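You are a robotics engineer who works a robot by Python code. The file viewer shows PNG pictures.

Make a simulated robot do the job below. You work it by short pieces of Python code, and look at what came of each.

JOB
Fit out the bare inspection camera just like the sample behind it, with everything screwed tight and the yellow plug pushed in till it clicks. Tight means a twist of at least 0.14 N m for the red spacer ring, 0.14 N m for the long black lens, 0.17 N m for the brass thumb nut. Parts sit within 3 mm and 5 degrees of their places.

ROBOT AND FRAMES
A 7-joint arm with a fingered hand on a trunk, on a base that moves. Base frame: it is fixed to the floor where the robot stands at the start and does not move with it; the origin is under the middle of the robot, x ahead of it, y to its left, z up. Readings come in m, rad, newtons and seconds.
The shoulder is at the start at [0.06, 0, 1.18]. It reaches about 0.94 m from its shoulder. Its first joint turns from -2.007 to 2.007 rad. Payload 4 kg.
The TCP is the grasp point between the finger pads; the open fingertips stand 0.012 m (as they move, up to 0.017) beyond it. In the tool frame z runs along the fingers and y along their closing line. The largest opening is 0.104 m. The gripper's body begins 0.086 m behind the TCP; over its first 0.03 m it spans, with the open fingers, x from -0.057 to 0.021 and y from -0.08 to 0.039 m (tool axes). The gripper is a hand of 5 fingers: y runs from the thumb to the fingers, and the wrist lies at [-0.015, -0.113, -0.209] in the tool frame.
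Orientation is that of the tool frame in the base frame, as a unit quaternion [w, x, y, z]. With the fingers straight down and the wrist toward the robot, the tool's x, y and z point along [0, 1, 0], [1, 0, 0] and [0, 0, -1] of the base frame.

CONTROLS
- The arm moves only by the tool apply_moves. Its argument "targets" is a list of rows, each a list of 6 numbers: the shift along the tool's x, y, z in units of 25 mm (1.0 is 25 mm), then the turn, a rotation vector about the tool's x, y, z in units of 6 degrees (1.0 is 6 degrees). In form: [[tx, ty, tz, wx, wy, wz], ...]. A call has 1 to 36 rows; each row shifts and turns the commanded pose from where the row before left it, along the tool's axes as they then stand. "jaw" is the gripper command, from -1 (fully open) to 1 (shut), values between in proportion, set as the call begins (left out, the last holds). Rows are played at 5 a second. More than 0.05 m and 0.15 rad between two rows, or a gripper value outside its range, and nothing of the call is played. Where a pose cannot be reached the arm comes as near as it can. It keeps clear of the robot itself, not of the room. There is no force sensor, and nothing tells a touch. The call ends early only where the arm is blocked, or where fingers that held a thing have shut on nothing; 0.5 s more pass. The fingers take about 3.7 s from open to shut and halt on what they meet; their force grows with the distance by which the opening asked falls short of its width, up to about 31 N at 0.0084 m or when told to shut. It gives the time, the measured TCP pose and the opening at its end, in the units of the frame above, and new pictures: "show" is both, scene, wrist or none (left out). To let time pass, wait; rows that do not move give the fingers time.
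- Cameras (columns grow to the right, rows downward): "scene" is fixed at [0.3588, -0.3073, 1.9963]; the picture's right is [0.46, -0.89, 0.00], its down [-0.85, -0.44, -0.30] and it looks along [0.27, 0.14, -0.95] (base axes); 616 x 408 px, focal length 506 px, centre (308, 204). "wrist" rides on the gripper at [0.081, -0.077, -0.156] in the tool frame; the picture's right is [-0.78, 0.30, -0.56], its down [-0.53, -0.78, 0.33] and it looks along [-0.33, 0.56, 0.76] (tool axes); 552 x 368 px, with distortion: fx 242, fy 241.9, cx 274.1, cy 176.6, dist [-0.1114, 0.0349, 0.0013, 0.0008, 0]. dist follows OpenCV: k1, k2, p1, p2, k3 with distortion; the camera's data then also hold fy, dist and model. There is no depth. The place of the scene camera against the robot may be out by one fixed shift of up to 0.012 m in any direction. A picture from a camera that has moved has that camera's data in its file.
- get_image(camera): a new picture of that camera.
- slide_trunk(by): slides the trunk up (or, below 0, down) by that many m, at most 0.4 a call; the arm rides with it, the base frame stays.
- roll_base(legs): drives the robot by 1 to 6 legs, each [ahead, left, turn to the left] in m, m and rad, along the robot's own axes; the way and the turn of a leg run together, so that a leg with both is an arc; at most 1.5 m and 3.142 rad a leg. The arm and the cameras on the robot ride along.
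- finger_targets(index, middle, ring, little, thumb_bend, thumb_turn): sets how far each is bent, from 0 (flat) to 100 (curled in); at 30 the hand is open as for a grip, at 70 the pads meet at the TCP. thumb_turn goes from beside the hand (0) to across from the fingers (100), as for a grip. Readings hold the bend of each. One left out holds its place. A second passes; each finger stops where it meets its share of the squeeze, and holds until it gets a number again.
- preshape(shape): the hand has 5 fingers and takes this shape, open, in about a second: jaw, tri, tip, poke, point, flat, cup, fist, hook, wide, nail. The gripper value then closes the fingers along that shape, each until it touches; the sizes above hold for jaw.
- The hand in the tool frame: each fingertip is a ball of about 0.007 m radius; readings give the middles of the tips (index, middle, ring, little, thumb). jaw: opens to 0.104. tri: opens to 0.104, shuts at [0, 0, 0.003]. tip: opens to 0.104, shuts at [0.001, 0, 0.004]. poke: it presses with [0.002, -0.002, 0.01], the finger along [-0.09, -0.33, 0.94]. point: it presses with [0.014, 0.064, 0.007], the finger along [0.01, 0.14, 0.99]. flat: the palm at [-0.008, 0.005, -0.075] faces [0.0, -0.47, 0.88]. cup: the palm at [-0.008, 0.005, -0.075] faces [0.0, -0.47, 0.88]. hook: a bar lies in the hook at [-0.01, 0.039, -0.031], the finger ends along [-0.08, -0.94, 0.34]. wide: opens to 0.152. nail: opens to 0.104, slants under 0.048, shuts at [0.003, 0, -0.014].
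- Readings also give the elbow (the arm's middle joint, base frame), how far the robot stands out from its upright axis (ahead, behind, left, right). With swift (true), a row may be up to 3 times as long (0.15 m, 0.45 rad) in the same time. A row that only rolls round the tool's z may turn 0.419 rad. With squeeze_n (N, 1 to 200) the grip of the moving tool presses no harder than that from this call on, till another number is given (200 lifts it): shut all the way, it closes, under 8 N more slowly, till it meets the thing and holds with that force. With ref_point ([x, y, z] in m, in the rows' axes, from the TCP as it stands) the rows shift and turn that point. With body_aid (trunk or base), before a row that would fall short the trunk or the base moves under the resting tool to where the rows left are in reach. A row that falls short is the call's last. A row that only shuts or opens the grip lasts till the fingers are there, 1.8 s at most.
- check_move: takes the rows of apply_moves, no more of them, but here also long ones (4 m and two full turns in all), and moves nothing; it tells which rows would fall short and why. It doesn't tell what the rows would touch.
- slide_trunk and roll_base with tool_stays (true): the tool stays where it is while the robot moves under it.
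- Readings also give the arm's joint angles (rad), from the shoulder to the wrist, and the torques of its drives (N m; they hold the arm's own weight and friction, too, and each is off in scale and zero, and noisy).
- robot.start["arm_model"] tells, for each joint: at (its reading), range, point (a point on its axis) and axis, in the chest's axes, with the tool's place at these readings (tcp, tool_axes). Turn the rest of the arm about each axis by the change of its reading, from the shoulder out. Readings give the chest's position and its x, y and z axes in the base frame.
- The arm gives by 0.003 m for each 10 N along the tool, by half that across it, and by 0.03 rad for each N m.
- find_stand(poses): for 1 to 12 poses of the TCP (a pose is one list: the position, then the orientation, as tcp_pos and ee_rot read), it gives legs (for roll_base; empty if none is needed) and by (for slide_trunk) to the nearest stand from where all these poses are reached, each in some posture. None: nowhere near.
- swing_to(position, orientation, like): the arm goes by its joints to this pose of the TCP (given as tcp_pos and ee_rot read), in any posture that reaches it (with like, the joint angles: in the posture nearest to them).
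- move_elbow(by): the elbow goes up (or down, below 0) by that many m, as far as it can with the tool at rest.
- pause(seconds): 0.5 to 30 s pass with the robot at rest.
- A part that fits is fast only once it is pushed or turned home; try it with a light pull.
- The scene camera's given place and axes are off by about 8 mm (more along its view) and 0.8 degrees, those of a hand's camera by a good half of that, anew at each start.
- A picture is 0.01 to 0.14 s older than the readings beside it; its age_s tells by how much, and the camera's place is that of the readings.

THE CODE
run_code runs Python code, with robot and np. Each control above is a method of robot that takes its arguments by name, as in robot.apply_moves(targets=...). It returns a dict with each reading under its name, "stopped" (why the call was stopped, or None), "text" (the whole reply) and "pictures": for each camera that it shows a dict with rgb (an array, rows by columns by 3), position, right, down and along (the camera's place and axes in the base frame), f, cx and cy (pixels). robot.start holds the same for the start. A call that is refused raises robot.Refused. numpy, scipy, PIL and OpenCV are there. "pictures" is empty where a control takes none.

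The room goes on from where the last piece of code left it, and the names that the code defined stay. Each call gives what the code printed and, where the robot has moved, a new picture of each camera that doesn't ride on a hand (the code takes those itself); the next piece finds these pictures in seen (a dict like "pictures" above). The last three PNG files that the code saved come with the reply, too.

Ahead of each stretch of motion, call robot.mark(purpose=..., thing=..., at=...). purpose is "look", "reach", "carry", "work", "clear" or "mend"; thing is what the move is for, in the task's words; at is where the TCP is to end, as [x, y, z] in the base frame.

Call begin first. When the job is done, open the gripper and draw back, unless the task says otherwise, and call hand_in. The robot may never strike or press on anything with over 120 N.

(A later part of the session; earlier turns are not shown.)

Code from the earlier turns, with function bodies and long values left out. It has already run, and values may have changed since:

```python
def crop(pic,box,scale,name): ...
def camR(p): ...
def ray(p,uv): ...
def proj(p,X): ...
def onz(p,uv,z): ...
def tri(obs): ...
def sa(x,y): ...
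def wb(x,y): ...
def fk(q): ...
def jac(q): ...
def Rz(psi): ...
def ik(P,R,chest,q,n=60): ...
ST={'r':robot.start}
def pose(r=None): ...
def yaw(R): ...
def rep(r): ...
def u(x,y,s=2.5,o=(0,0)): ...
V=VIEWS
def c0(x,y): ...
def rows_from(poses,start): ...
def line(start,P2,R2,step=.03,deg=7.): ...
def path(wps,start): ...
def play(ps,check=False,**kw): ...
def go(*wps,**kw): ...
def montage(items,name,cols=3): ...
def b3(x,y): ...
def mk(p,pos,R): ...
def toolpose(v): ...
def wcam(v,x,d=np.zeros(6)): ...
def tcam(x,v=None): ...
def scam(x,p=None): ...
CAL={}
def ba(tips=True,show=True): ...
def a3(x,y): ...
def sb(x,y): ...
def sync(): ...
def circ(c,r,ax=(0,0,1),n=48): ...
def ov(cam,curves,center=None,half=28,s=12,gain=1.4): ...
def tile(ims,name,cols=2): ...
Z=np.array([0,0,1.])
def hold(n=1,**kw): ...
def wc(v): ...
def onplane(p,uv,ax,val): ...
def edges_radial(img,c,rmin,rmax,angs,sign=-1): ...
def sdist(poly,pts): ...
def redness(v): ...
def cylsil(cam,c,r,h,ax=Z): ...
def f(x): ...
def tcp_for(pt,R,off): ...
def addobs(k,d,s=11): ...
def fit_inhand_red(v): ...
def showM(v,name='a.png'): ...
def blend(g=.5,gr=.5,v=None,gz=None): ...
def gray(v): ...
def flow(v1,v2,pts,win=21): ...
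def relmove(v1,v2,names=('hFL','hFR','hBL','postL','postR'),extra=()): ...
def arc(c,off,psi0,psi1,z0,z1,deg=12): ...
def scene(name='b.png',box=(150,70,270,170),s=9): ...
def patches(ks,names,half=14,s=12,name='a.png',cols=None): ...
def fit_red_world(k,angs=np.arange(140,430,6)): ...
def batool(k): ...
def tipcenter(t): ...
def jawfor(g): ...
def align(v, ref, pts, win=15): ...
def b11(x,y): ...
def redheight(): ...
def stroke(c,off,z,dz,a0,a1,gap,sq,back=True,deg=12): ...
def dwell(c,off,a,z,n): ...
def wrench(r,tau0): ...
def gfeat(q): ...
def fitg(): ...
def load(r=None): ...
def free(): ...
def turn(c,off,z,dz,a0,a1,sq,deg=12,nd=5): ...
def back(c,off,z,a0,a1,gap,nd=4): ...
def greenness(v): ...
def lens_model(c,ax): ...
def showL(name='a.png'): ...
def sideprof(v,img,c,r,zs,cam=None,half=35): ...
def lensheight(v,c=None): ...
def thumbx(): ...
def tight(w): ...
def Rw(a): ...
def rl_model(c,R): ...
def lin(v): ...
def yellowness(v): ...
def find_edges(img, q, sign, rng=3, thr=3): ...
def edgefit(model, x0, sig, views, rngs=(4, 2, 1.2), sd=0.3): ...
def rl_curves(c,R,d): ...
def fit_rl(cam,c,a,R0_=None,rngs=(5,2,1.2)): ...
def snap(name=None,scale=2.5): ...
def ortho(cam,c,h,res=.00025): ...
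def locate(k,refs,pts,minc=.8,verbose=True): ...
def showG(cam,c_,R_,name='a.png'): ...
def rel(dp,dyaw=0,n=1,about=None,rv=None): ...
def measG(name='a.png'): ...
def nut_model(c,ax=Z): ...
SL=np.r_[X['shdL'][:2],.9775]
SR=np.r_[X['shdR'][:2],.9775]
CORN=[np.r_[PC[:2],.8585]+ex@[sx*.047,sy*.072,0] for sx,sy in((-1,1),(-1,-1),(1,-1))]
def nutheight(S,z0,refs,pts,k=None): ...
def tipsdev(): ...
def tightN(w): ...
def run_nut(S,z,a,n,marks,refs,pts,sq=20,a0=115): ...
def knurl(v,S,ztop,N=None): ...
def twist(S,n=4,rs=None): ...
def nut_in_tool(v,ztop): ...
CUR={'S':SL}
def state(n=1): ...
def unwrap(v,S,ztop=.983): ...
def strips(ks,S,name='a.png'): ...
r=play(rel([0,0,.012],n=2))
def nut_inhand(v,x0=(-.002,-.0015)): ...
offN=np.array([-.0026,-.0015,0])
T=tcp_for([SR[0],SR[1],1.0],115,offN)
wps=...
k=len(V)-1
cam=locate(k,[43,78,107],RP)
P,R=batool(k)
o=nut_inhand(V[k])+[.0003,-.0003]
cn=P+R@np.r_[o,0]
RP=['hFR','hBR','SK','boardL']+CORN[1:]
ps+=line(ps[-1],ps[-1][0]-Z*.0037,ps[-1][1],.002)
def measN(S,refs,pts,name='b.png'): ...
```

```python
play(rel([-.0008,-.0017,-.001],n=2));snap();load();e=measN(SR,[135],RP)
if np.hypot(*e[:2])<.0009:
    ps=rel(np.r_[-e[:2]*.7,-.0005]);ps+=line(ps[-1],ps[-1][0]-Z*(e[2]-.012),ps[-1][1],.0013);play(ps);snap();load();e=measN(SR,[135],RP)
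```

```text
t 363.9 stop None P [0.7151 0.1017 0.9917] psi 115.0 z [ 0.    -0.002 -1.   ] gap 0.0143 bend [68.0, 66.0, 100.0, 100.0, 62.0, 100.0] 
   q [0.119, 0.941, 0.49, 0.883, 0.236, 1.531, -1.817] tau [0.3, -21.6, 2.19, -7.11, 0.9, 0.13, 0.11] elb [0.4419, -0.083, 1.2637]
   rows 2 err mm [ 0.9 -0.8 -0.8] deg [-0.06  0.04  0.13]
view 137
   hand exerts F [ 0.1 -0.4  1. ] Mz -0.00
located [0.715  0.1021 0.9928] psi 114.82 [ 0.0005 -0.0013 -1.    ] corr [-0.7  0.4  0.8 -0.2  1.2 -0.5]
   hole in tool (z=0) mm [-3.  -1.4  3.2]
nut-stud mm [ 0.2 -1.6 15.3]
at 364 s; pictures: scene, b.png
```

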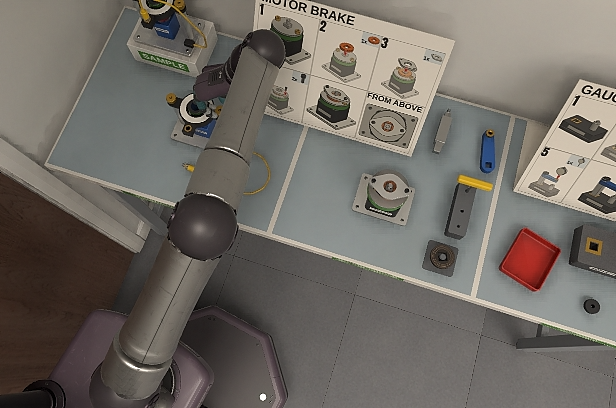

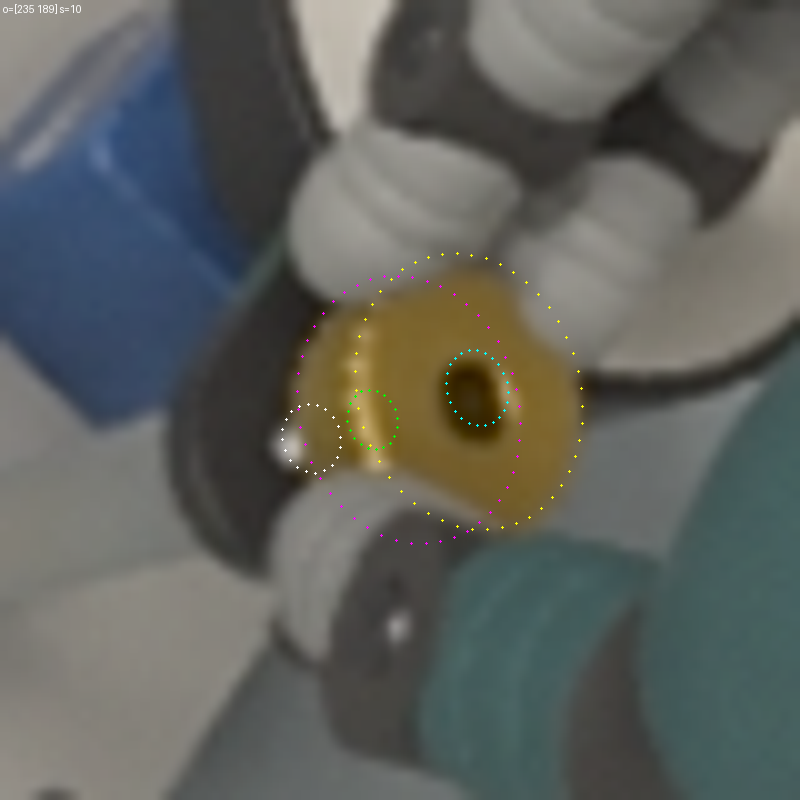

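```python
ps=rel([-.0001,.0012,-.0001]);ps+=line(ps[-1],ps[-1][0]-Z*.003,ps[-1][1],.001);play(ps);snap();load();e=measN(SR,[135],RP)
```

```text
t 365.3 stop None P [0.7146 0.102  0.9893] psi 115.0 z [ 0.    -0.002 -1.   ] gap 0.0143 bend [68.0, 66.0, 100.0, 100.0, 63.0, 100.0] 
   q [0.119, 0.944, 0.49, 0.885, 0.236, 1.525, -1.819] tau [1.04, -21.77, 1.81, -7.45, 0.67, 0.22, 0.09] elb [0.4412, -0.0831, 1.2641]
   rows 4 err mm [ 0.5 -1.7 -0.1] deg [-0.06  0.04  0.13]
view 138
   hand exerts F [ 0.3 -1.7  1.5] Mz 0.03
located [0.7149 0.1027 0.99  ] psi 114.89 [ 0.0004 -0.0015 -1.    ] corr [-0.1  0.7  0.4  0.1  1.  -1. ]
   hole in tool (z=0) mm [-3.1 -1.4  3.2]
nut-stud mm [ 0.3 -1.  12.5]
at 365 s; pictures: scene, b.png
```

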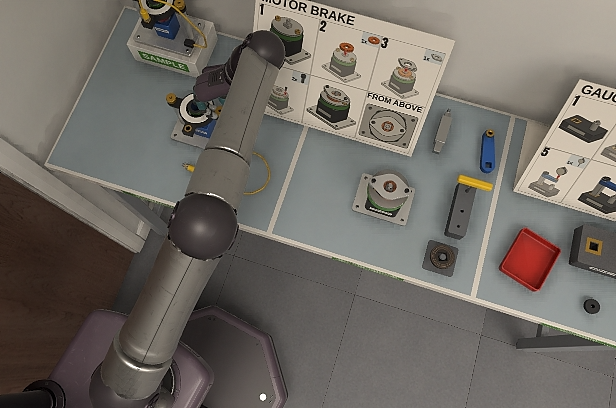

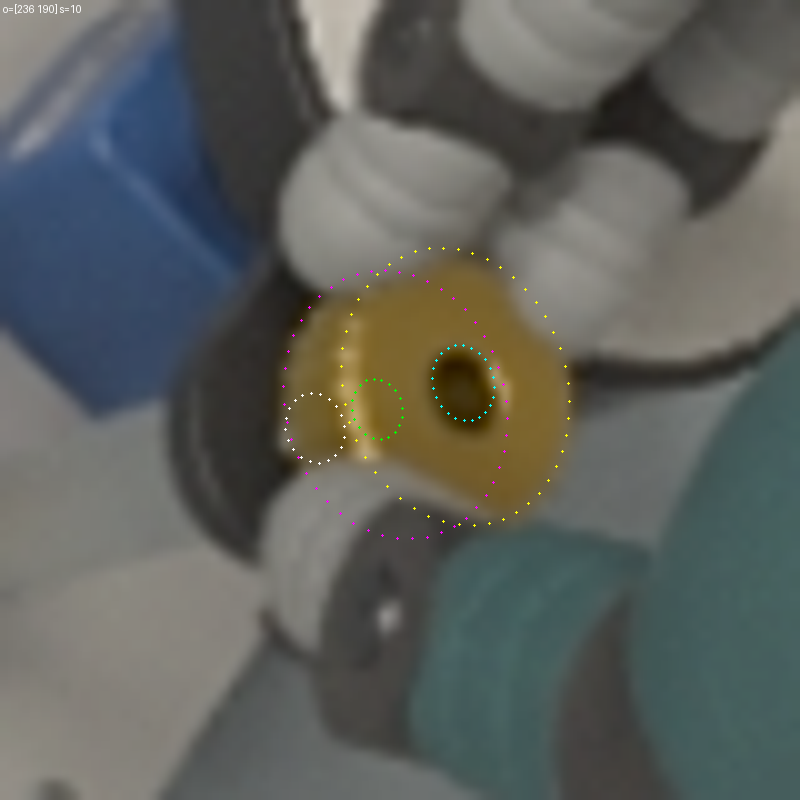

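```python
robot.mark(purpose='work',thing='second brass thumb nut',at=[float(T[0]),float(T[1]),.982])
ps=rel([0,.0007,-.001]);ps+=line(ps[-1],ps[-1][0]-Z*.0035,ps[-1][1],.0012);play(ps);snap();load();e=measN(SR,[135],RP);h=nutheight(SR,.987,[135],RP)
```

```text
t 366.7 stop None P [0.713  0.1038 0.9858] psi 114.7 z [ 0.002  0.    -1.   ] gap 0.0147 bend [69.0, 66.0, 100.0, 100.0, 62.0, 100.0] 
   q [0.12, 0.944, 0.492, 0.895, 0.236, 1.515, -1.822] tau [-0.1, -20.01, 1.77, -6.14, 0.63, 0.56, 0.18] elb [0.4412, -0.0831, 1.2641]
   rows 4 err mm [-1.1 -0.6  0.9] deg [ 0.08 -0.05 -0.11]
view 139
   hand exerts F [-1.8 -0.6 -1.3] Mz 0.00
located [0.7142 0.1032 0.9865] psi 114.82 [ 0.0017 -0.0003 -1.    ] corr [ 0.4 -0.3  0.3 -0.3 -0.  -0.4]
   hole in tool (z=0) mm [-3.9 -1.3  3.3]
nut-stud mm [ 0.3 -0.1  9. ]
located [0.7142 0.1032 0.9865] psi 114.82 [ 0.0017 -0.0003 -1.    ] corr [ 0.4 -0.3  0.3 -0.3 -0.  -0.4]
   nut top 0.9872 lat -0.2 r 3.2 35
at 367 s; pictures: scene, b.png
```

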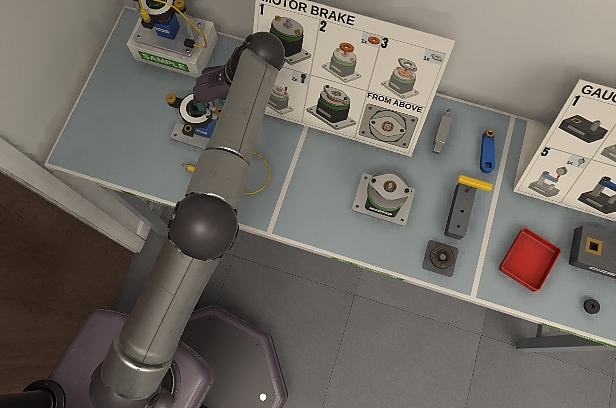

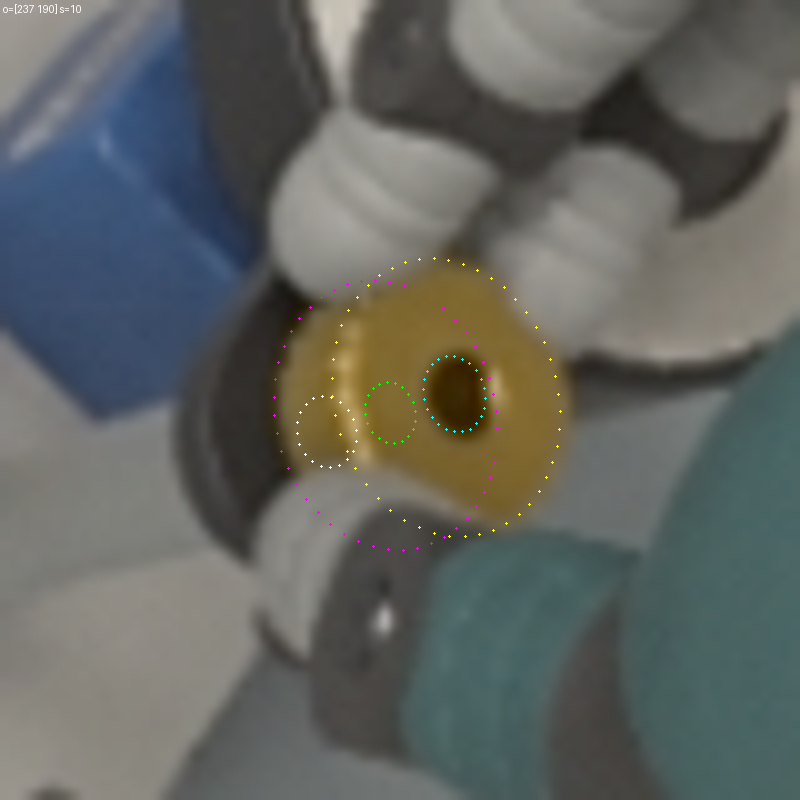

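```python
ST['cmd']=(np.array([.7139,.1033,.9858]),ST['cmd'][1])
r=play(arc(SR,np.array([-.0028,-.0017,0]),115,-60,.9855,.9847,10));snap();w=load();print(np.array(r['fingertips'])[[0,1,4]].ravel())
offN=np.array([-.0005,-.002,0])
if not r['stopped']: z,a=run_nut(SR,.985,-60,3,[-60],[135],RP,sq=15)
```

```text
t 370.9 stop None P [0.7215 0.1034 0.9856] psi -60.0 z [ 0.002 -0.001 -1.   ] gap 0.0139 bend [68.0, 66.0, 100.0, 100.0, 63.0, 100.0] 
   q [-1.019, 0.927, -1.044, 1.271, 0.154, 1.098, 1.279] tau [-0.56, -16.53, -5.85, -5.17, -0.68, 0.56, 0.02] elb [0.3059, 0.188, 1.2668]
   rows 18 err mm [0.3 0.1 0.9] deg [-0.08 -0.14  0.02]
view 140
   hand exerts F [-3.1 -0.6 -1.1] Mz -0.04
[ 0.0095  0.009   0.004  -0.0089  0.013   0.0029 -0.0001 -0.016   0.0018]
t 375.4 stop None P [0.7175 0.1043 0.9867] psi 115.1 z [ 0.002  0.    -1.   ] gap 0.0285 bend [59.0, 59.0, 95.0, 96.0, 58.0, 100.0] 
   q [0.113, 0.955, 0.494, 0.876, 0.232, 1.524, -1.82] tau [-0.86, -20.68, 2.02, -7.71, 0.85, 0.29, 0.19] elb [0.4428, -0.0822, 1.2626]
   rows 16 err mm [ 0.9 -0.6  1.8] deg [ 0.02 -0.11  0.07]
view 141
located [0.7163 0.1048 0.987 ] psi 115.11 [ 0.0012  0.0013 -1.    ] corr [-0.5  0.2 -0.3  0.1  0.5 -0. ]
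   nut top 0.9870 lat -0.4 r 3.2 35
t 381.0 stop None P [0.7199 0.1005 0.9845] psi -60.0 z [ 0.004  0.001 -1.   ] gap 0.0111 bend [68.0, 68.0, 100.0, 100.0, 61.0, 100.0] 
   q [-1.019, 0.918, -1.037, 1.285, 0.145, 1.086, 1.283] tau [-0.72, -16.46, -5.7, -5.72, -0.51, 0.18, 0.1] elb [0.3066, 0.1867, 1.2721]
   rows 20 err mm [ 0.5 -1.4 -0. ] deg [ 0.06 -0.22  0.02]
   tips [ 0.01    0.0091  0.0042 -0.008   0.0104  0.0034  0.001  -0.0182  0.0029]
view 142
   hand exerts F [-1.5  0.1 -1.4] Mz -0.06
t 385.4 stop None P [0.717  0.1044 0.9847] psi 115.2 z [-0.002  0.002 -1.   ] gap 0.0307 bend [59.0, 59.0, 95.0, 96.0, 58.0, 100.0] 
   q [0.126, 0.962, 0.517, 0.881, 0.213, 1.518, -1.813] tau [-0.55, -20.58, 1.88, -7.58, 0.78, 0.27, 0.17] elb [0.4486, -0.0871, 1.2623]
   rows 16 err mm [ 0.4 -0.5  0.3] deg [0.09 0.14 0.18]
view 143
located [0.7163 0.1042 0.9844] psi 115.07 [-0.0028  0.0012 -1.    ] corr [-0.3  0.2 -0.   0.   0.4 -0.6]
   nut top 0.9862 lat -0.5 r 3.1 35
t 391.2 stop None P [0.7214 0.1037 0.9828] psi -59.9 z [ 0.005 -0.003 -1.   ] gap 0.0134 bend [69.0, 67.0, 100.0, 100.0, 62.0, 100.0] 
   q [-1.012, 0.913, -1.018, 1.283, 0.124, 1.082, 1.302] tau [1.43, -17.13, -7.17, -4.63, -1.3, 0.77, 0.02] elb [0.3077, 0.1883, 1.2734]
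   rows 20 err mm [ 2.   1.8 -1. ] deg [-0.16 -0.28  0.13]
   tips [ 0.0092  0.0084  0.004  -0.0089  0.0121  0.0035  0.0004 -0.0171  0.0024]
view 144
   hand exerts F [-3.1 -3.7  0.3] Mz -0.06
t 395.6 stop None P [0.7172 0.1028 0.9843] psi 115.3 z [ 0.  0. -1.] gap 0.0299 bend [59.0, 59.0, 95.0, 96.0, 58.0, 100.0] 
   q [0.138, 0.967, 0.548, 0.88, 0.187, 1.518, -1.806] tau [-0.8, -20.4, 2.36, -7.56, 0.9, 0.27, 0.18] elb [0.4452, -0.0888, 1.2568]
   rows 16 err mm [ 0.6 -2.1  0.6] deg [0.   0.   0.29]
view 145
located [0.7164 0.1036 0.984 ] psi 115.21 [-0.0015 -0.0005 -1.    ] corr [-0.4 -0.2 -0.3 -0.3  1.3 -1.3]
   nut top 0.9857 lat -0.5 r 3.2 35
t 401.4 stop None P [0.7206 0.1034 0.9835] psi -60.0 z [ 0.  0. -1.] gap 0.0117 bend [67.0, 67.0, 100.0, 100.0, 63.0, 100.0] 
   q [-1.004, 0.906, -1.0, 1.279, 0.112, 1.086, 1.306] tau [0.61, -18.53, -6.75, -5.9, -1.22, -0.09, 0.06] elb [0.3074, 0.1823, 1.2771]
   rows 20 err mm [1.2 1.5 0.2] deg [0.   0.   0.02]
   tips [ 0.0075  0.0108  0.0039 -0.0104  0.0113  0.0041  0.0006 -0.0169  0.0028]
view 146
   hand exerts F [-0.9 -2.   1.6] Mz 0.06
at -60 0.9832607364037633
at 401 s; pictures: scene, c.png
```

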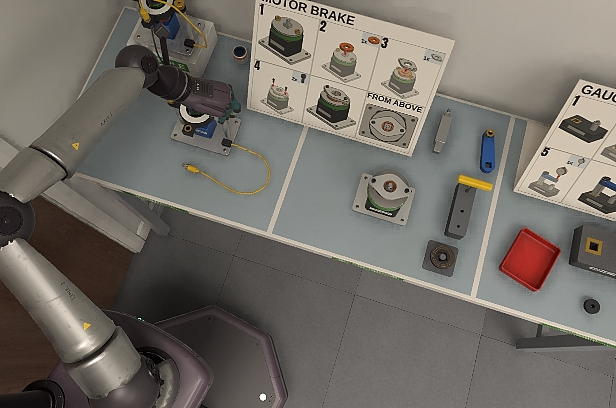

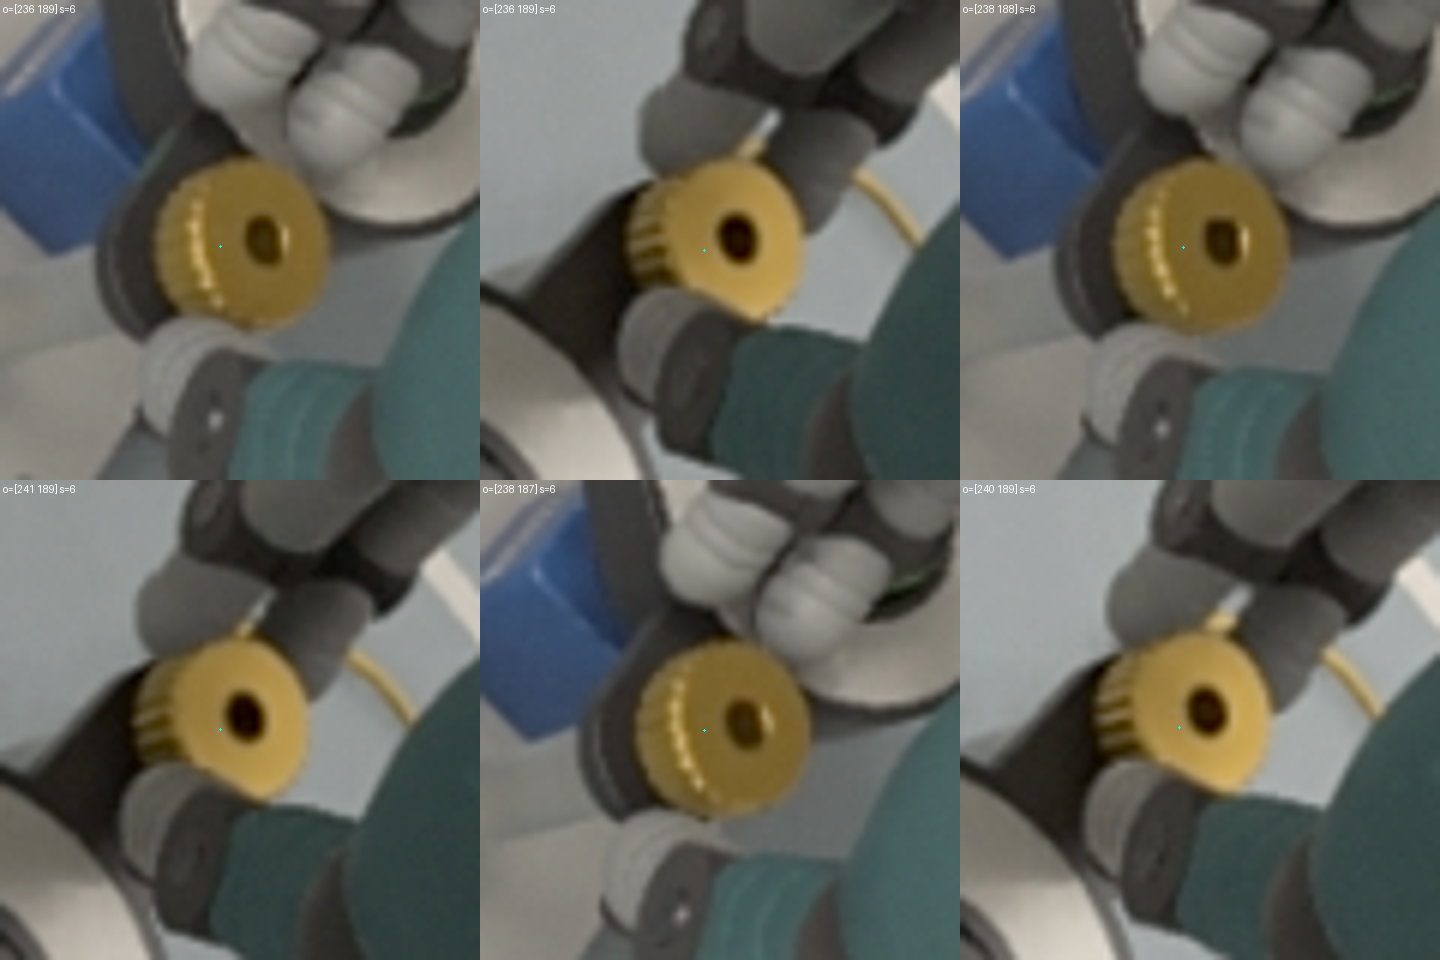

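```python
z,a=run_nut(SR,z,a,4,[-60],[135],RP,sq=15)
```

```text
t 406.3 stop None P [0.7178 0.105  0.984 ] psi 114.6 z [ 0.002 -0.002 -1.   ] gap 0.0282 bend [59.0, 60.0, 95.0, 96.0, 59.0, 100.0] 
   q [0.133, 0.97, 0.546, 0.873, 0.187, 1.515, -1.796] tau [-1.01, -21.75, 2.49, -6.98, 0.94, 0.11, 0.15] elb [0.4466, -0.0901, 1.2575]
   rows 16 err mm [1.2 0.1 0.8] deg [-0.09 -0.14 -0.4 ]
view 147
located [0.7181 0.1055 0.9845] psi 114.69 [ 0.0018 -0.0009 -1.    ] corr [ 0.  -0.   0.2 -0.2  0.3  0.3]
   nut top 0.9853 lat -0.3 r 3.3 35
t 411.9 stop None P [0.7194 0.1022 0.9843] psi -60.1 z [ 0.004  0.001 -1.   ] gap 0.0108 bend [67.0, 68.0, 100.0, 100.0, 62.0, 100.0] 
   q [-1.0, 0.902, -0.993, 1.283, 0.103, 1.084, 1.314] tau [-1.77, -16.78, -4.22, -7.51, 0.13, -0.74, 0.24] elb [0.3074, 0.1831, 1.2774]
   rows 20 err mm [0.  0.3 1.5] deg [ 0.06 -0.22 -0.09]
   tips [ 0.009   0.0103  0.0038 -0.0095  0.0095  0.0039  0.0005 -0.0177  0.0027]
view 148
   hand exerts F [ 1.9  3.4 -2.3] Mz -0.06
t 416.4 stop None P [0.7176 0.106  0.9838] psi 114.8 z [ 0.    -0.002 -1.   ] gap 0.0303 bend [59.0, 59.0, 95.0, 96.0, 58.0, 100.0] 
   q [0.136, 0.972, 0.562, 0.878, 0.173, 1.511, -1.791] tau [-0.48, -20.48, 2.04, -7.54, 0.83, 0.26, 0.18] elb [0.4465, -0.0913, 1.2566]
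   rows 16 err mm [1.  1.1 1.1] deg [-0.11 -0.02 -0.18]
view 149
located [0.717  0.1065 0.9838] psi 114.87 [ 0.0015 -0.0019 -1.    ] corr [-0.5 -0.1 -0.   0.2 -0.2  0.4]
   nut top 0.9850 lat -0.4 r 3.1 33
t 422.1 stop None P [0.7205 0.1015 0.9825] psi -60.3 z [ 0.  0. -1.] gap 0.0119 bend [69.0, 68.0, 100.0, 100.0, 62.0, 100.0] 
   q [-0.993, 0.902, -0.981, 1.278, 0.093, 1.087, 1.323] tau [-1.11, -17.11, -4.28, -7.09, -0.09, -0.27, 0.18] elb [0.3126, 0.1813, 1.274]
   rows 20 err mm [ 1.1 -0.4  0. ] deg [ 0.    0.   -0.34]
   tips [ 0.0089  0.0094  0.0036 -0.0084  0.01    0.0043 -0.001  -0.0181  0.0033]
view 150
   hand exerts F [ 0.2  2.3 -1.7] Mz -0.07
t 426.5 stop None P [0.7164 0.1059 0.9824] psi 114.8 z [ 0.003  0.005 -1.   ] gap 0.0318 bend [59.0, 59.0, 95.0, 96.0, 58.0, 100.0] 
   q [0.152, 0.972, 0.583, 0.888, 0.162, 1.501, -1.791] tau [-0.6, -21.04, 2.58, -6.89, 0.86, 0.27, 0.18] elb [0.4459, -0.0919, 1.2545]
   rows 16 err mm [-0.2  1.   0. ] deg [ 0.27 -0.17 -0.18]
view 151
located [0.7172 0.1053 0.9822] psi 114.64 [ 0.0038  0.0029 -1.    ] corr [ 0.6 -0.5  0.1 -0.5  0.5 -1.9]
   nut top 0.9843 lat -0.3 r 3.2 31
t 432.3 stop None P [0.7196 0.102  0.9829] psi -60.1 z [-0.004 -0.001 -1.   ] gap 0.013 bend [67.0, 68.0, 100.0, 100.0, 62.0, 100.0] 
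   q [-0.991, 0.894, -0.97, 1.279, 0.08, 1.089, 1.326] tau [-1.2, -18.02, -5.1, -7.36, -0.18, -0.16, 0.17] elb [0.3092, 0.1755, 1.2796]
   rows 20 err mm [0.2 0.1 1.1] deg [-0.06  0.22 -0.09]
   tips [ 0.0081  0.0116  0.0044 -0.0098  0.0098  0.004   0.0002 -0.0176  0.0028]
view 152
   hand exerts F [-0.8  2.2  0.5] Mz -0.07
t 436.7 stop None P [0.7175 0.1063 0.9824] psi 114.6 z [ 0.004  0.001 -1.   ] gap 0.0303 bend [59.0, 59.0, 95.0, 96.0, 58.0, 100.0] 
   q [0.15, 0.976, 0.592, 0.883, 0.152, 1.503, -1.78] tau [-0.8, -20.35, 2.31, -7.43, 0.83, 0.28, 0.15] elb [0.4456, -0.0965, 1.2561]
   rows 16 err mm [0.9 1.4 0.7] deg [ 0.05 -0.22 -0.4 ]
view 153
located [0.7177 0.1071 0.9829] psi 114.54 [ 0.0026  0.0004 -1.    ] corr [ 0.1  0.5  0.6  0.   1.  -0.5]
   nut top 0.9837 lat -0.4 r 3.2 32
t 442.5 stop None P [0.7199 0.1013 0.9823] psi -60.2 z [ 0.001 -0.002 -1.   ] gap 0.0111 bend [67.0, 68.0, 100.0, 100.0, 61.0, 100.0] 
   q [-0.99, 0.888, -0.962, 1.285, 0.066, 1.084, 1.339] tau [-2.73, -17.35, -4.52, -6.5, -0.09, 0.43, 0.02] elb [0.3101, 0.1766, 1.2798]
   rows 20 err mm [ 0.5 -0.6  1.1] deg [-0.11 -0.03 -0.2 ]
   tips [ 0.0095  0.0101  0.0046 -0.0093  0.01    0.0035  0.0002 -0.0173  0.0038]
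view 154
   hand exerts F [-4.   2.8  0.3] Mz -0.02
at -60 0.9812311152165267
at 442 s; pictures: scene, c.png
```

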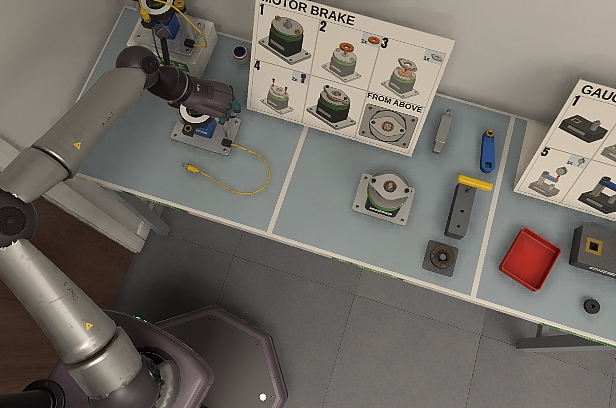

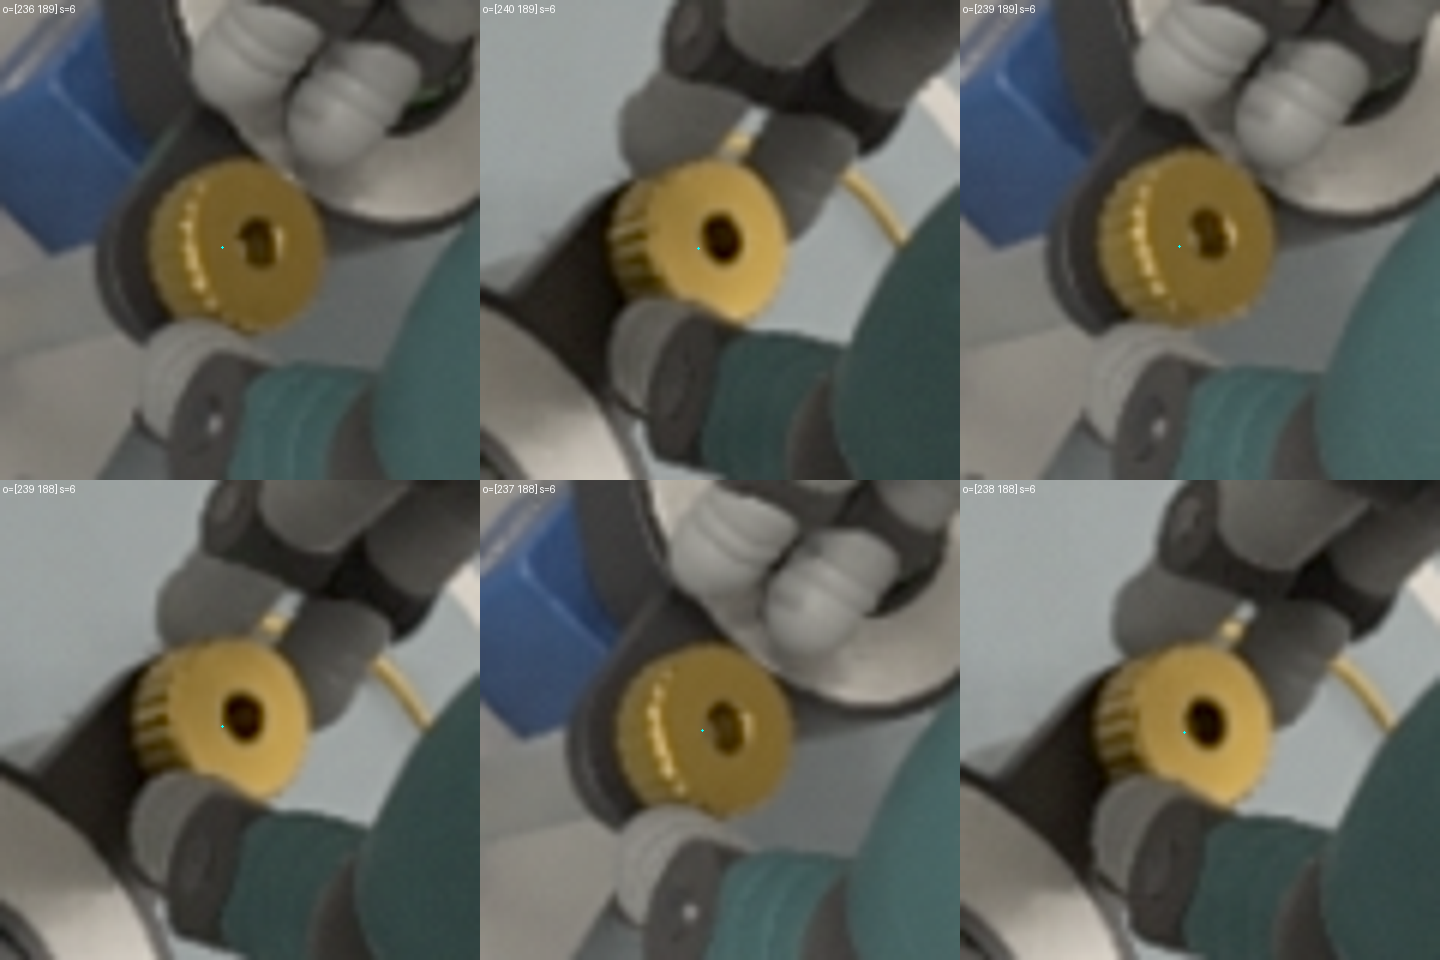

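```python
offM=np.array([-.002,-.0015,0]);z=.9812
back(SR,offM,z,115,a,.028);h=nutheight(SR,.983,[135],RP);blend(.5,.2,{'TP':batool(len(V)-1)},gz=.75)
turn(SR,offM,z,.0002,115,0,15);a=0;z-=.0002;t=state()
r=play(dwell(SR,offM,a,z-.00005,2)+arc(SR,offM,a,a-10,z,z,10),jaw=1,squeeze_n=200);a-=10;t=state()
ts=[t]
for da in (10,10,10):
    if t>.25 or abs(thumbx())>.008:break
    r=play(arc(SR,offM,a,a-da,z,z,10));a-=da;t=state()
strips(range(len(V)-5,len(V)),SR)
tile([ov(wc(V[k]),[SR],SR+Z*.005,half=44,s=5) for k in range(len(V)-6,len(V))],'c.png',3)
```

```text
t 446.9 stop None P [0.7146 0.1037 0.9813] psi 114.7 z [ 0.001  0.004 -1.   ] gap 0.0304 bend [59.0, 59.0, 95.0, 96.0, 58.0, 100.0] 
   q [0.162, 0.972, 0.602, 0.897, 0.147, 1.499, -1.784] tau [-0.74, -20.24, 2.55, -7.16, 0.81, 0.2, 0.16] elb [0.4444, -0.0963, 1.2568]
   rows 16 err mm [-0.9 -0.2  0.2] deg [ 0.25 -0.06 -0.29]
view 155
located [0.715  0.1043 0.9816] psi 114.65 [ 0.0007  0.0028 -1.    ] corr [ 0.4  0.3  0.1 -0.2  1.1 -1.3]
   nut top 0.9834 lat -0.3 r 3.2 31
t 451.5 stop None P [0.7204 0.1077 0.9824] psi -0.4 z [ 0.003 -0.    -1.   ] gap 0.0126 bend [70.0, 65.0, 100.0, 100.0, 62.0, 100.0] 
   q [-0.618, 0.518, -0.417, 1.613, 0.026, 0.421, 0.302] tau [1.69, -15.32, -4.81, -7.21, -0.64, -0.36, 0.05] elb [0.3009, 0.049, 1.3624]
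   rows 15 err mm [1.  2.4 1.4] deg [ 0.   -0.16 -0.4 ]
   tips [ 0.0092  0.0061  0.0029 -0.0094  0.0129  0.0039 -0.0024 -0.0173  0.0021]
view 156
   hand exerts F [-1.2 -4.5  0.9] Mz -0.11
view 157
   tips [ 0.0092  0.0061  0.0029 -0.0094  0.0129  0.0039 -0.0024 -0.0173  0.0021] knurl (7.2, 416)
   nut in tool mm [-4.8 -1.6 -1.2]
   twist about stud [0.12] mean 0.121 F [-1.  -4.7  0.9] dtau567 [-0.56  0.45 -0.09]
t 452.6 stop None P [0.7246 0.1085 0.9829] psi -10.2 z [ 0.01   0.001 -1.   ] gap 0.0024 bend [68.0, 67.0, 100.0, 100.0, 68.0, 97.0] 
   q [-0.773, 0.567, -0.59, 1.59, -0.021, 0.473, 0.55] tau [0.91, -14.03, -4.75, -2.98, -0.81, 2.27, -0.16] elb [0.2954, 0.0785, 1.3531]
   rows 3 err mm [4.9 3.5 1.9] deg [ 0.03 -0.57 -0.23]
view 158
   tips [ 0.01    0.0061  0.005  -0.008   0.0105  0.0051  0.0094 -0.0004 -0.0032] knurl (13.6, 305)
   nut in tool mm [-5.9 -5.4 -0.8]
   twist about stud [0.18] mean 0.176 F [-12.3  -6.5   0.9] dtau567 [-0.62  2.98 -0.29]
at 453 s; pictures: scene, c.png
```

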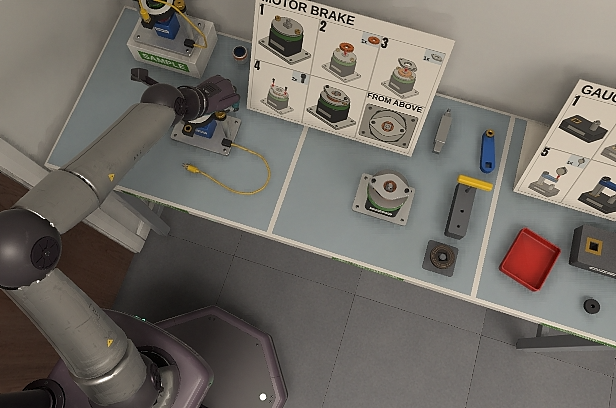

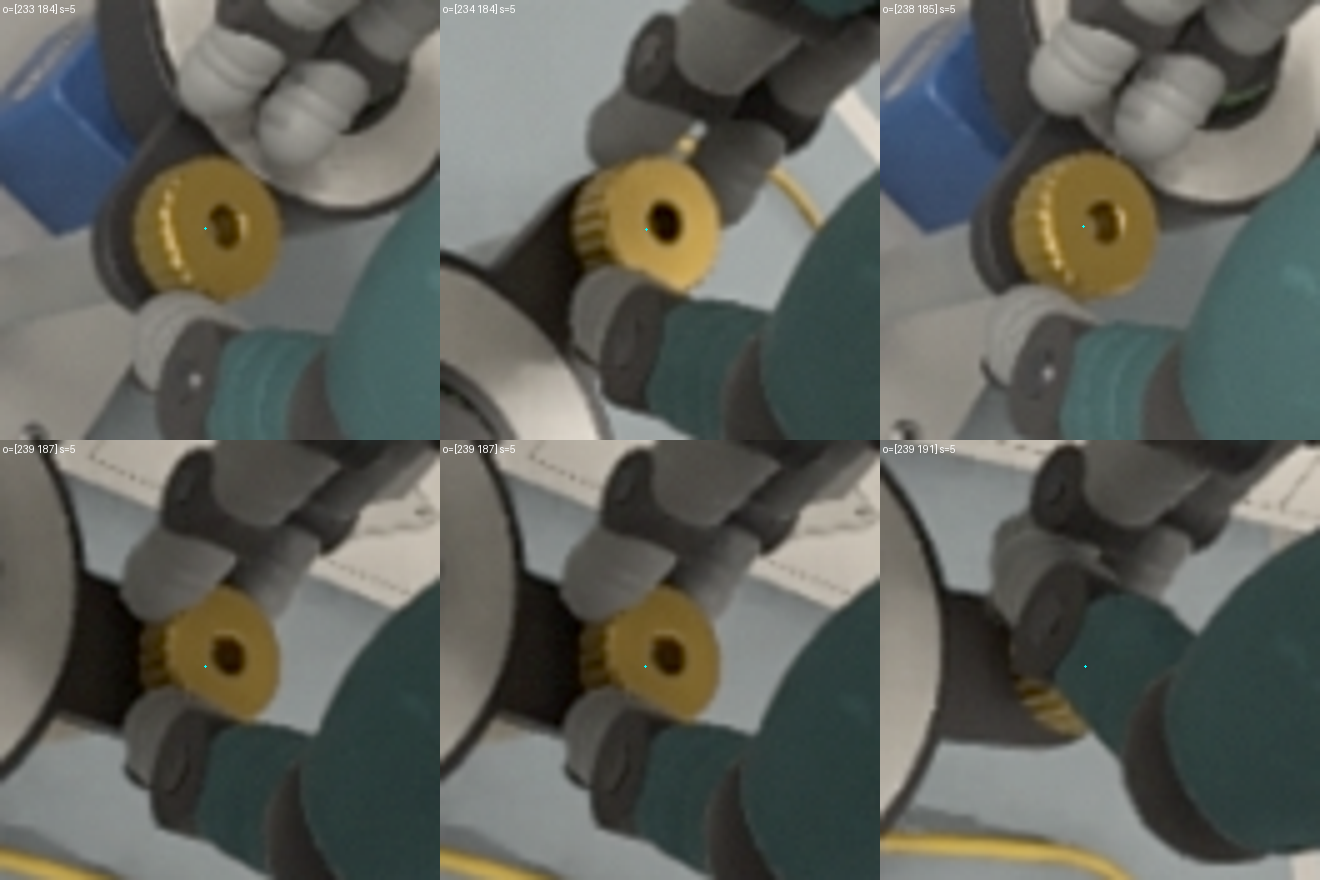

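```python
robot.mark(purpose='mend',thing='second brass thumb nut',at=[float(SR[0]),float(SR[1]),.981])
offM=np.array([-.001,-.0015,0]);z=.9812
back(SR,offM,z,15,a,.030,nd=6);a=15;o=nut_in_tool(V[-1],.9829);print(knurl(V[-1],SR,.983,24))
blend(.7,.2,V[-1])
robot.mark(purpose='work',thing='second brass thumb nut',at=[float(SR[0]),float(SR[1]),.981])
r=play(dwell(SR,offM,a,z,7),jaw=1,squeeze_n=200);t=state()
for da in (8,8,8,8):
    if t>.27 or abs(thumbx())>.008:break
    r=play(arc(SR,offM,a,a-da,z,z,8));a-=da;t=state()
strips(range(159,len(V)),SR)
tile([ov(wc(V[k]),[SR],SR+Z*.005,half=44,s=5) for k in range(159,len(V))],'c.png',3)
```

```text
t 456.0 stop None P [0.7196 0.1052 0.9817] psi 14.8 z [ 0.    -0.003 -1.   ] gap 0.03 bend [58.0, 58.0, 95.0, 96.0, 59.0, 100.0] 
   q [-0.316, 0.489, -0.099, 1.613, 0.138, 0.4, -0.126] tau [0.14, -15.23, -0.97, -7.88, 0.12, -0.9, 0.1] elb [0.3183, 0.0029, 1.3699]
   rows 8 err mm [0.5 0.5 0.6] deg [-0.16 -0.02 -0.21]
view 159
   nut in tool mm [-1.1 -1.8 -1.3]
(5.4, 756)
t 458.3 stop None P [0.7173 0.1083 0.9812] psi 15.0 z [-0.003 -0.    -1.   ] gap 0.0069 bend [71.0, 64.0, 100.0, 100.0, 65.0, 100.0] 
   q [-0.316, 0.487, -0.096, 1.616, 0.141, 0.398, -0.127] tau [3.78, -15.2, -4.47, -9.22, -0.67, -1.62, 0.0] elb [0.3123, 0.0007, 1.3705]
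   rows 7 err mm [-1.8  3.6  0. ] deg [-0.02  0.16 -0.05]
view 160
   tips [ 0.009   0.0046  0.0029 -0.0074  0.014   0.0041 -0.0004 -0.0144  0.0033] knurl (0.3, 182)
   nut in tool mm [-4.6  0.1 -1.4]
   twist about stud [0.11] mean 0.111 F [ 4.7 -5.6 -0.7] dtau567 [-0.76 -0.79 -0.14]
t 459.1 stop None P [0.7235 0.1111 0.9804] psi 7.5 z [ 0.002  0.006 -1.   ] gap 0.0043 bend [69.0, 68.0, 100.0, 100.0, 70.0, 98.0] 
   q [-0.461, 0.497, -0.248, 1.614, 0.082, 0.398, 0.089] tau [4.71, -16.33, -6.9, -4.17, -1.39, 1.15, -0.25] elb [0.3131, 0.0231, 1.3677]
   rows 1 err mm [ 4.2  6.6 -0.8] deg [ 0.33 -0.14  0.54]
view 161
   tips [ 0.0089  0.0083  0.0049 -0.0084  0.0093  0.0032  0.0099  0.0007 -0.0023] knurl (12.0, 470)
   nut in tool mm [-7.  -5.6 -2.6]
   twist about stud [0.17] mean 0.167 F [ -8.5 -12.2   3. ] dtau567 [-1.38  1.99 -0.37]
at 459 s; pictures: scene, a.png, c.png
```

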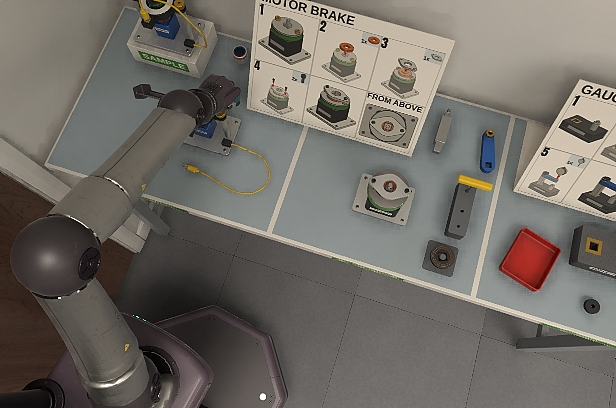

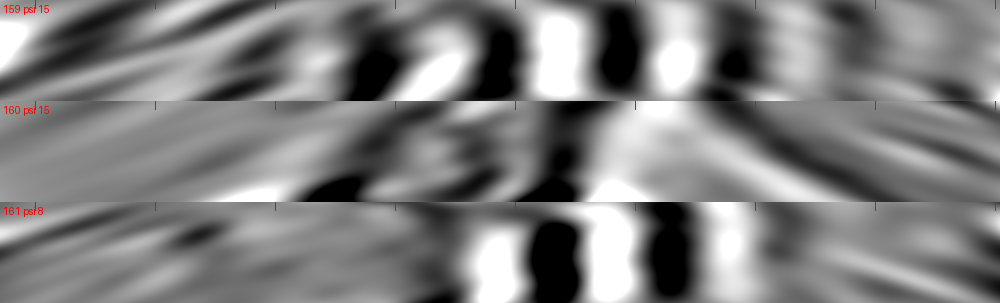

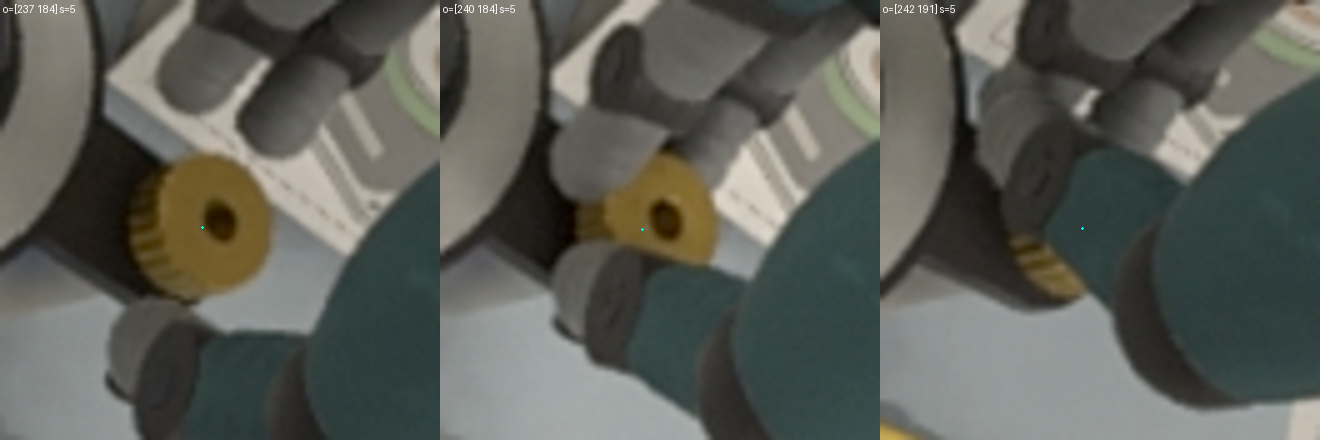

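```python
robot.mark(purpose='mend',thing='second brass thumb nut',at=[float(SR[0]),float(SR[1]),.981])
offM=np.array([.0003,-.0018,0]);z=.9812
back(SR,offM,z,25,a,.030,nd=6);a=25;o=nut_in_tool(V[-1],.9829);print(knurl(V[-1],SR,.983,24));k0=len(V)-1
blend(.7,.2,V[-1])
robot.mark(purpose='work',thing='second brass thumb nut',at=[float(SR[0]),float(SR[1]),.981])
r=play(dwell(SR,offM,a,z,6)+arc(SR,offM,a,a-5,z,z,8),jaw=1,squeeze_n=18);a-=5;t=state()
for da in (5,20,5):
    if t>.27 or abs(thumbx())>.008:break
    r=play(arc(SR,offM,a,a-da,z,z,10));a-=da;t=state()
strips(range(k0,len(V)),SR)
tile([ov(wc(V[k]),[SR],SR+Z*.005,half=44,s=5) for k in range(k0,len(V))],'c.png',3)
```

```text
t 461.9 stop None P [0.7182 0.1035 0.9823] psi 25.0 z [ 0.003 -0.007 -1.   ] gap 0.0314 bend [59.0, 59.0, 95.0, 96.0, 58.0, 100.0] 
   q [-0.119, 0.497, 0.108, 1.599, 0.215, 0.422, -0.408] tau [0.28, -15.3, 0.09, -8.19, 0.26, -0.74, 0.1] elb [0.3234, -0.0316, 1.3658]
   rows 8 err mm [-1.5 -0.3  1.2] deg [-0.38 -0.17  0.  ]
view 162
   nut in tool mm [-0.7 -0.3 -0.8]
(6.8, 600)
t 464.8 stop None P [0.7183 0.1034 0.9812] psi 19.8 z [-0.004 -0.002 -1.   ] gap 0.0124 bend [67.0, 66.0, 100.0, 100.0, 63.0, 100.0] 
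   q [-0.208, 0.492, 0.014, 1.606, 0.178, 0.41, -0.269] tau [0.31, -16.96, -1.38, -9.44, -0.06, -1.19, 0.14] elb [0.3197, -0.0167, 1.3677]
   rows 7 err mm [-1.4 -0.3  0. ] deg [-0.12  0.23 -0.21]
view 163
   tips [ 0.0094  0.0107  0.004  -0.0089  0.0116  0.0041 -0.0014 -0.0173  0.0029] knurl (7.3, 648)
   nut in tool mm [-0.4 -1.2 -1.6]
   twist about stud [0.05] mean 0.046 F [ 0.6 -1.7  2.5] dtau567 [-0.21 -0.38  0.  ]
t 465.5 stop None P [0.7199 0.1041 0.981 ] psi 14.9 z [-0.007  0.    -1.   ] gap 0.0111 bend [68.0, 66.0, 100.0, 100.0, 64.0, 100.0] 
   q [-0.302, 0.49, -0.086, 1.609, 0.138, 0.405, -0.127] tau [0.98, -16.47, -2.75, -9.35, -0.21, -1.76, 0.11] elb [0.3185, -0.0008, 1.3678]
   rows 1 err mm [ 0.2  0.6 -0.2] deg [ 0.03  0.41 -0.14]
view 164
   tips [ 0.0094  0.0106  0.0038 -0.0089  0.0116  0.0041 -0.0004 -0.0165  0.0034] knurl (6.2, 861)
   nut in tool mm [-0.3 -1.2 -1.1]
   twist about stud [0.06] mean 0.061 F [ 4.  -2.   0.6] dtau567 [-0.3  -0.92 -0.02]
t 466.4 stop None P [0.7204 0.1043 0.9806] psi -5.1 z [-0.001 -0.001 -1.   ] gap 0.0111 bend [68.0, 67.0, 100.0, 100.0, 63.0, 100.0] 
   q [-0.7, 0.546, -0.518, 1.6, 0.038, 0.452, 0.387] tau [1.5, -14.5, -4.76, -8.15, -0.61, -0.93, 0.14] elb [0.3003, 0.0688, 1.3581]
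   rows 2 err mm [ 0.7  1.4 -0.6] deg [-0.08  0.08 -0.11]
view 165
   tips [ 0.0088  0.0106  0.0041 -0.0089  0.0116  0.0041 -0.0026 -0.0157  0.0027] knurl (6.4, 72)
   nut in tool mm [-0.5 -1.4 -2. ]
   twist about stud [0.12] mean 0.119 F [ 2.4 -3.3 -0.7] dtau567 [-0.49 -0.12  0.01]
t 467.1 stop None P [0.7199 0.1052 0.9804] psi -10.0 z [-0.001  0.002 -1.   ] gap 0.0119 bend [68.0, 67.0, 100.0, 100.0, 63.0, 100.0] 
   q [-0.77, 0.571, -0.597, 1.592, 0.019, 0.482, 0.503] tau [1.22, -14.16, -5.39, -7.33, -0.67, -0.48, 0.16] elb [0.2975, 0.0797, 1.3535]
   rows 1 err mm [ 0.3  2.5 -0.8] deg [0.09 0.07 0.02]
view 166
   tips [ 0.0088  0.0094  0.003  -0.0089  0.0116  0.0041  0.0004 -0.0169  0.0026] knurl (1.3, 49)
   nut in tool mm [-0.7 -1.7 -2.3]
   twist about stud [0.19] mean 0.187 F [ 0.8 -3.8 -0.7] dtau567 [-0.49  0.29  0.02]
at 467 s; pictures: scene, a.png, c.png
```

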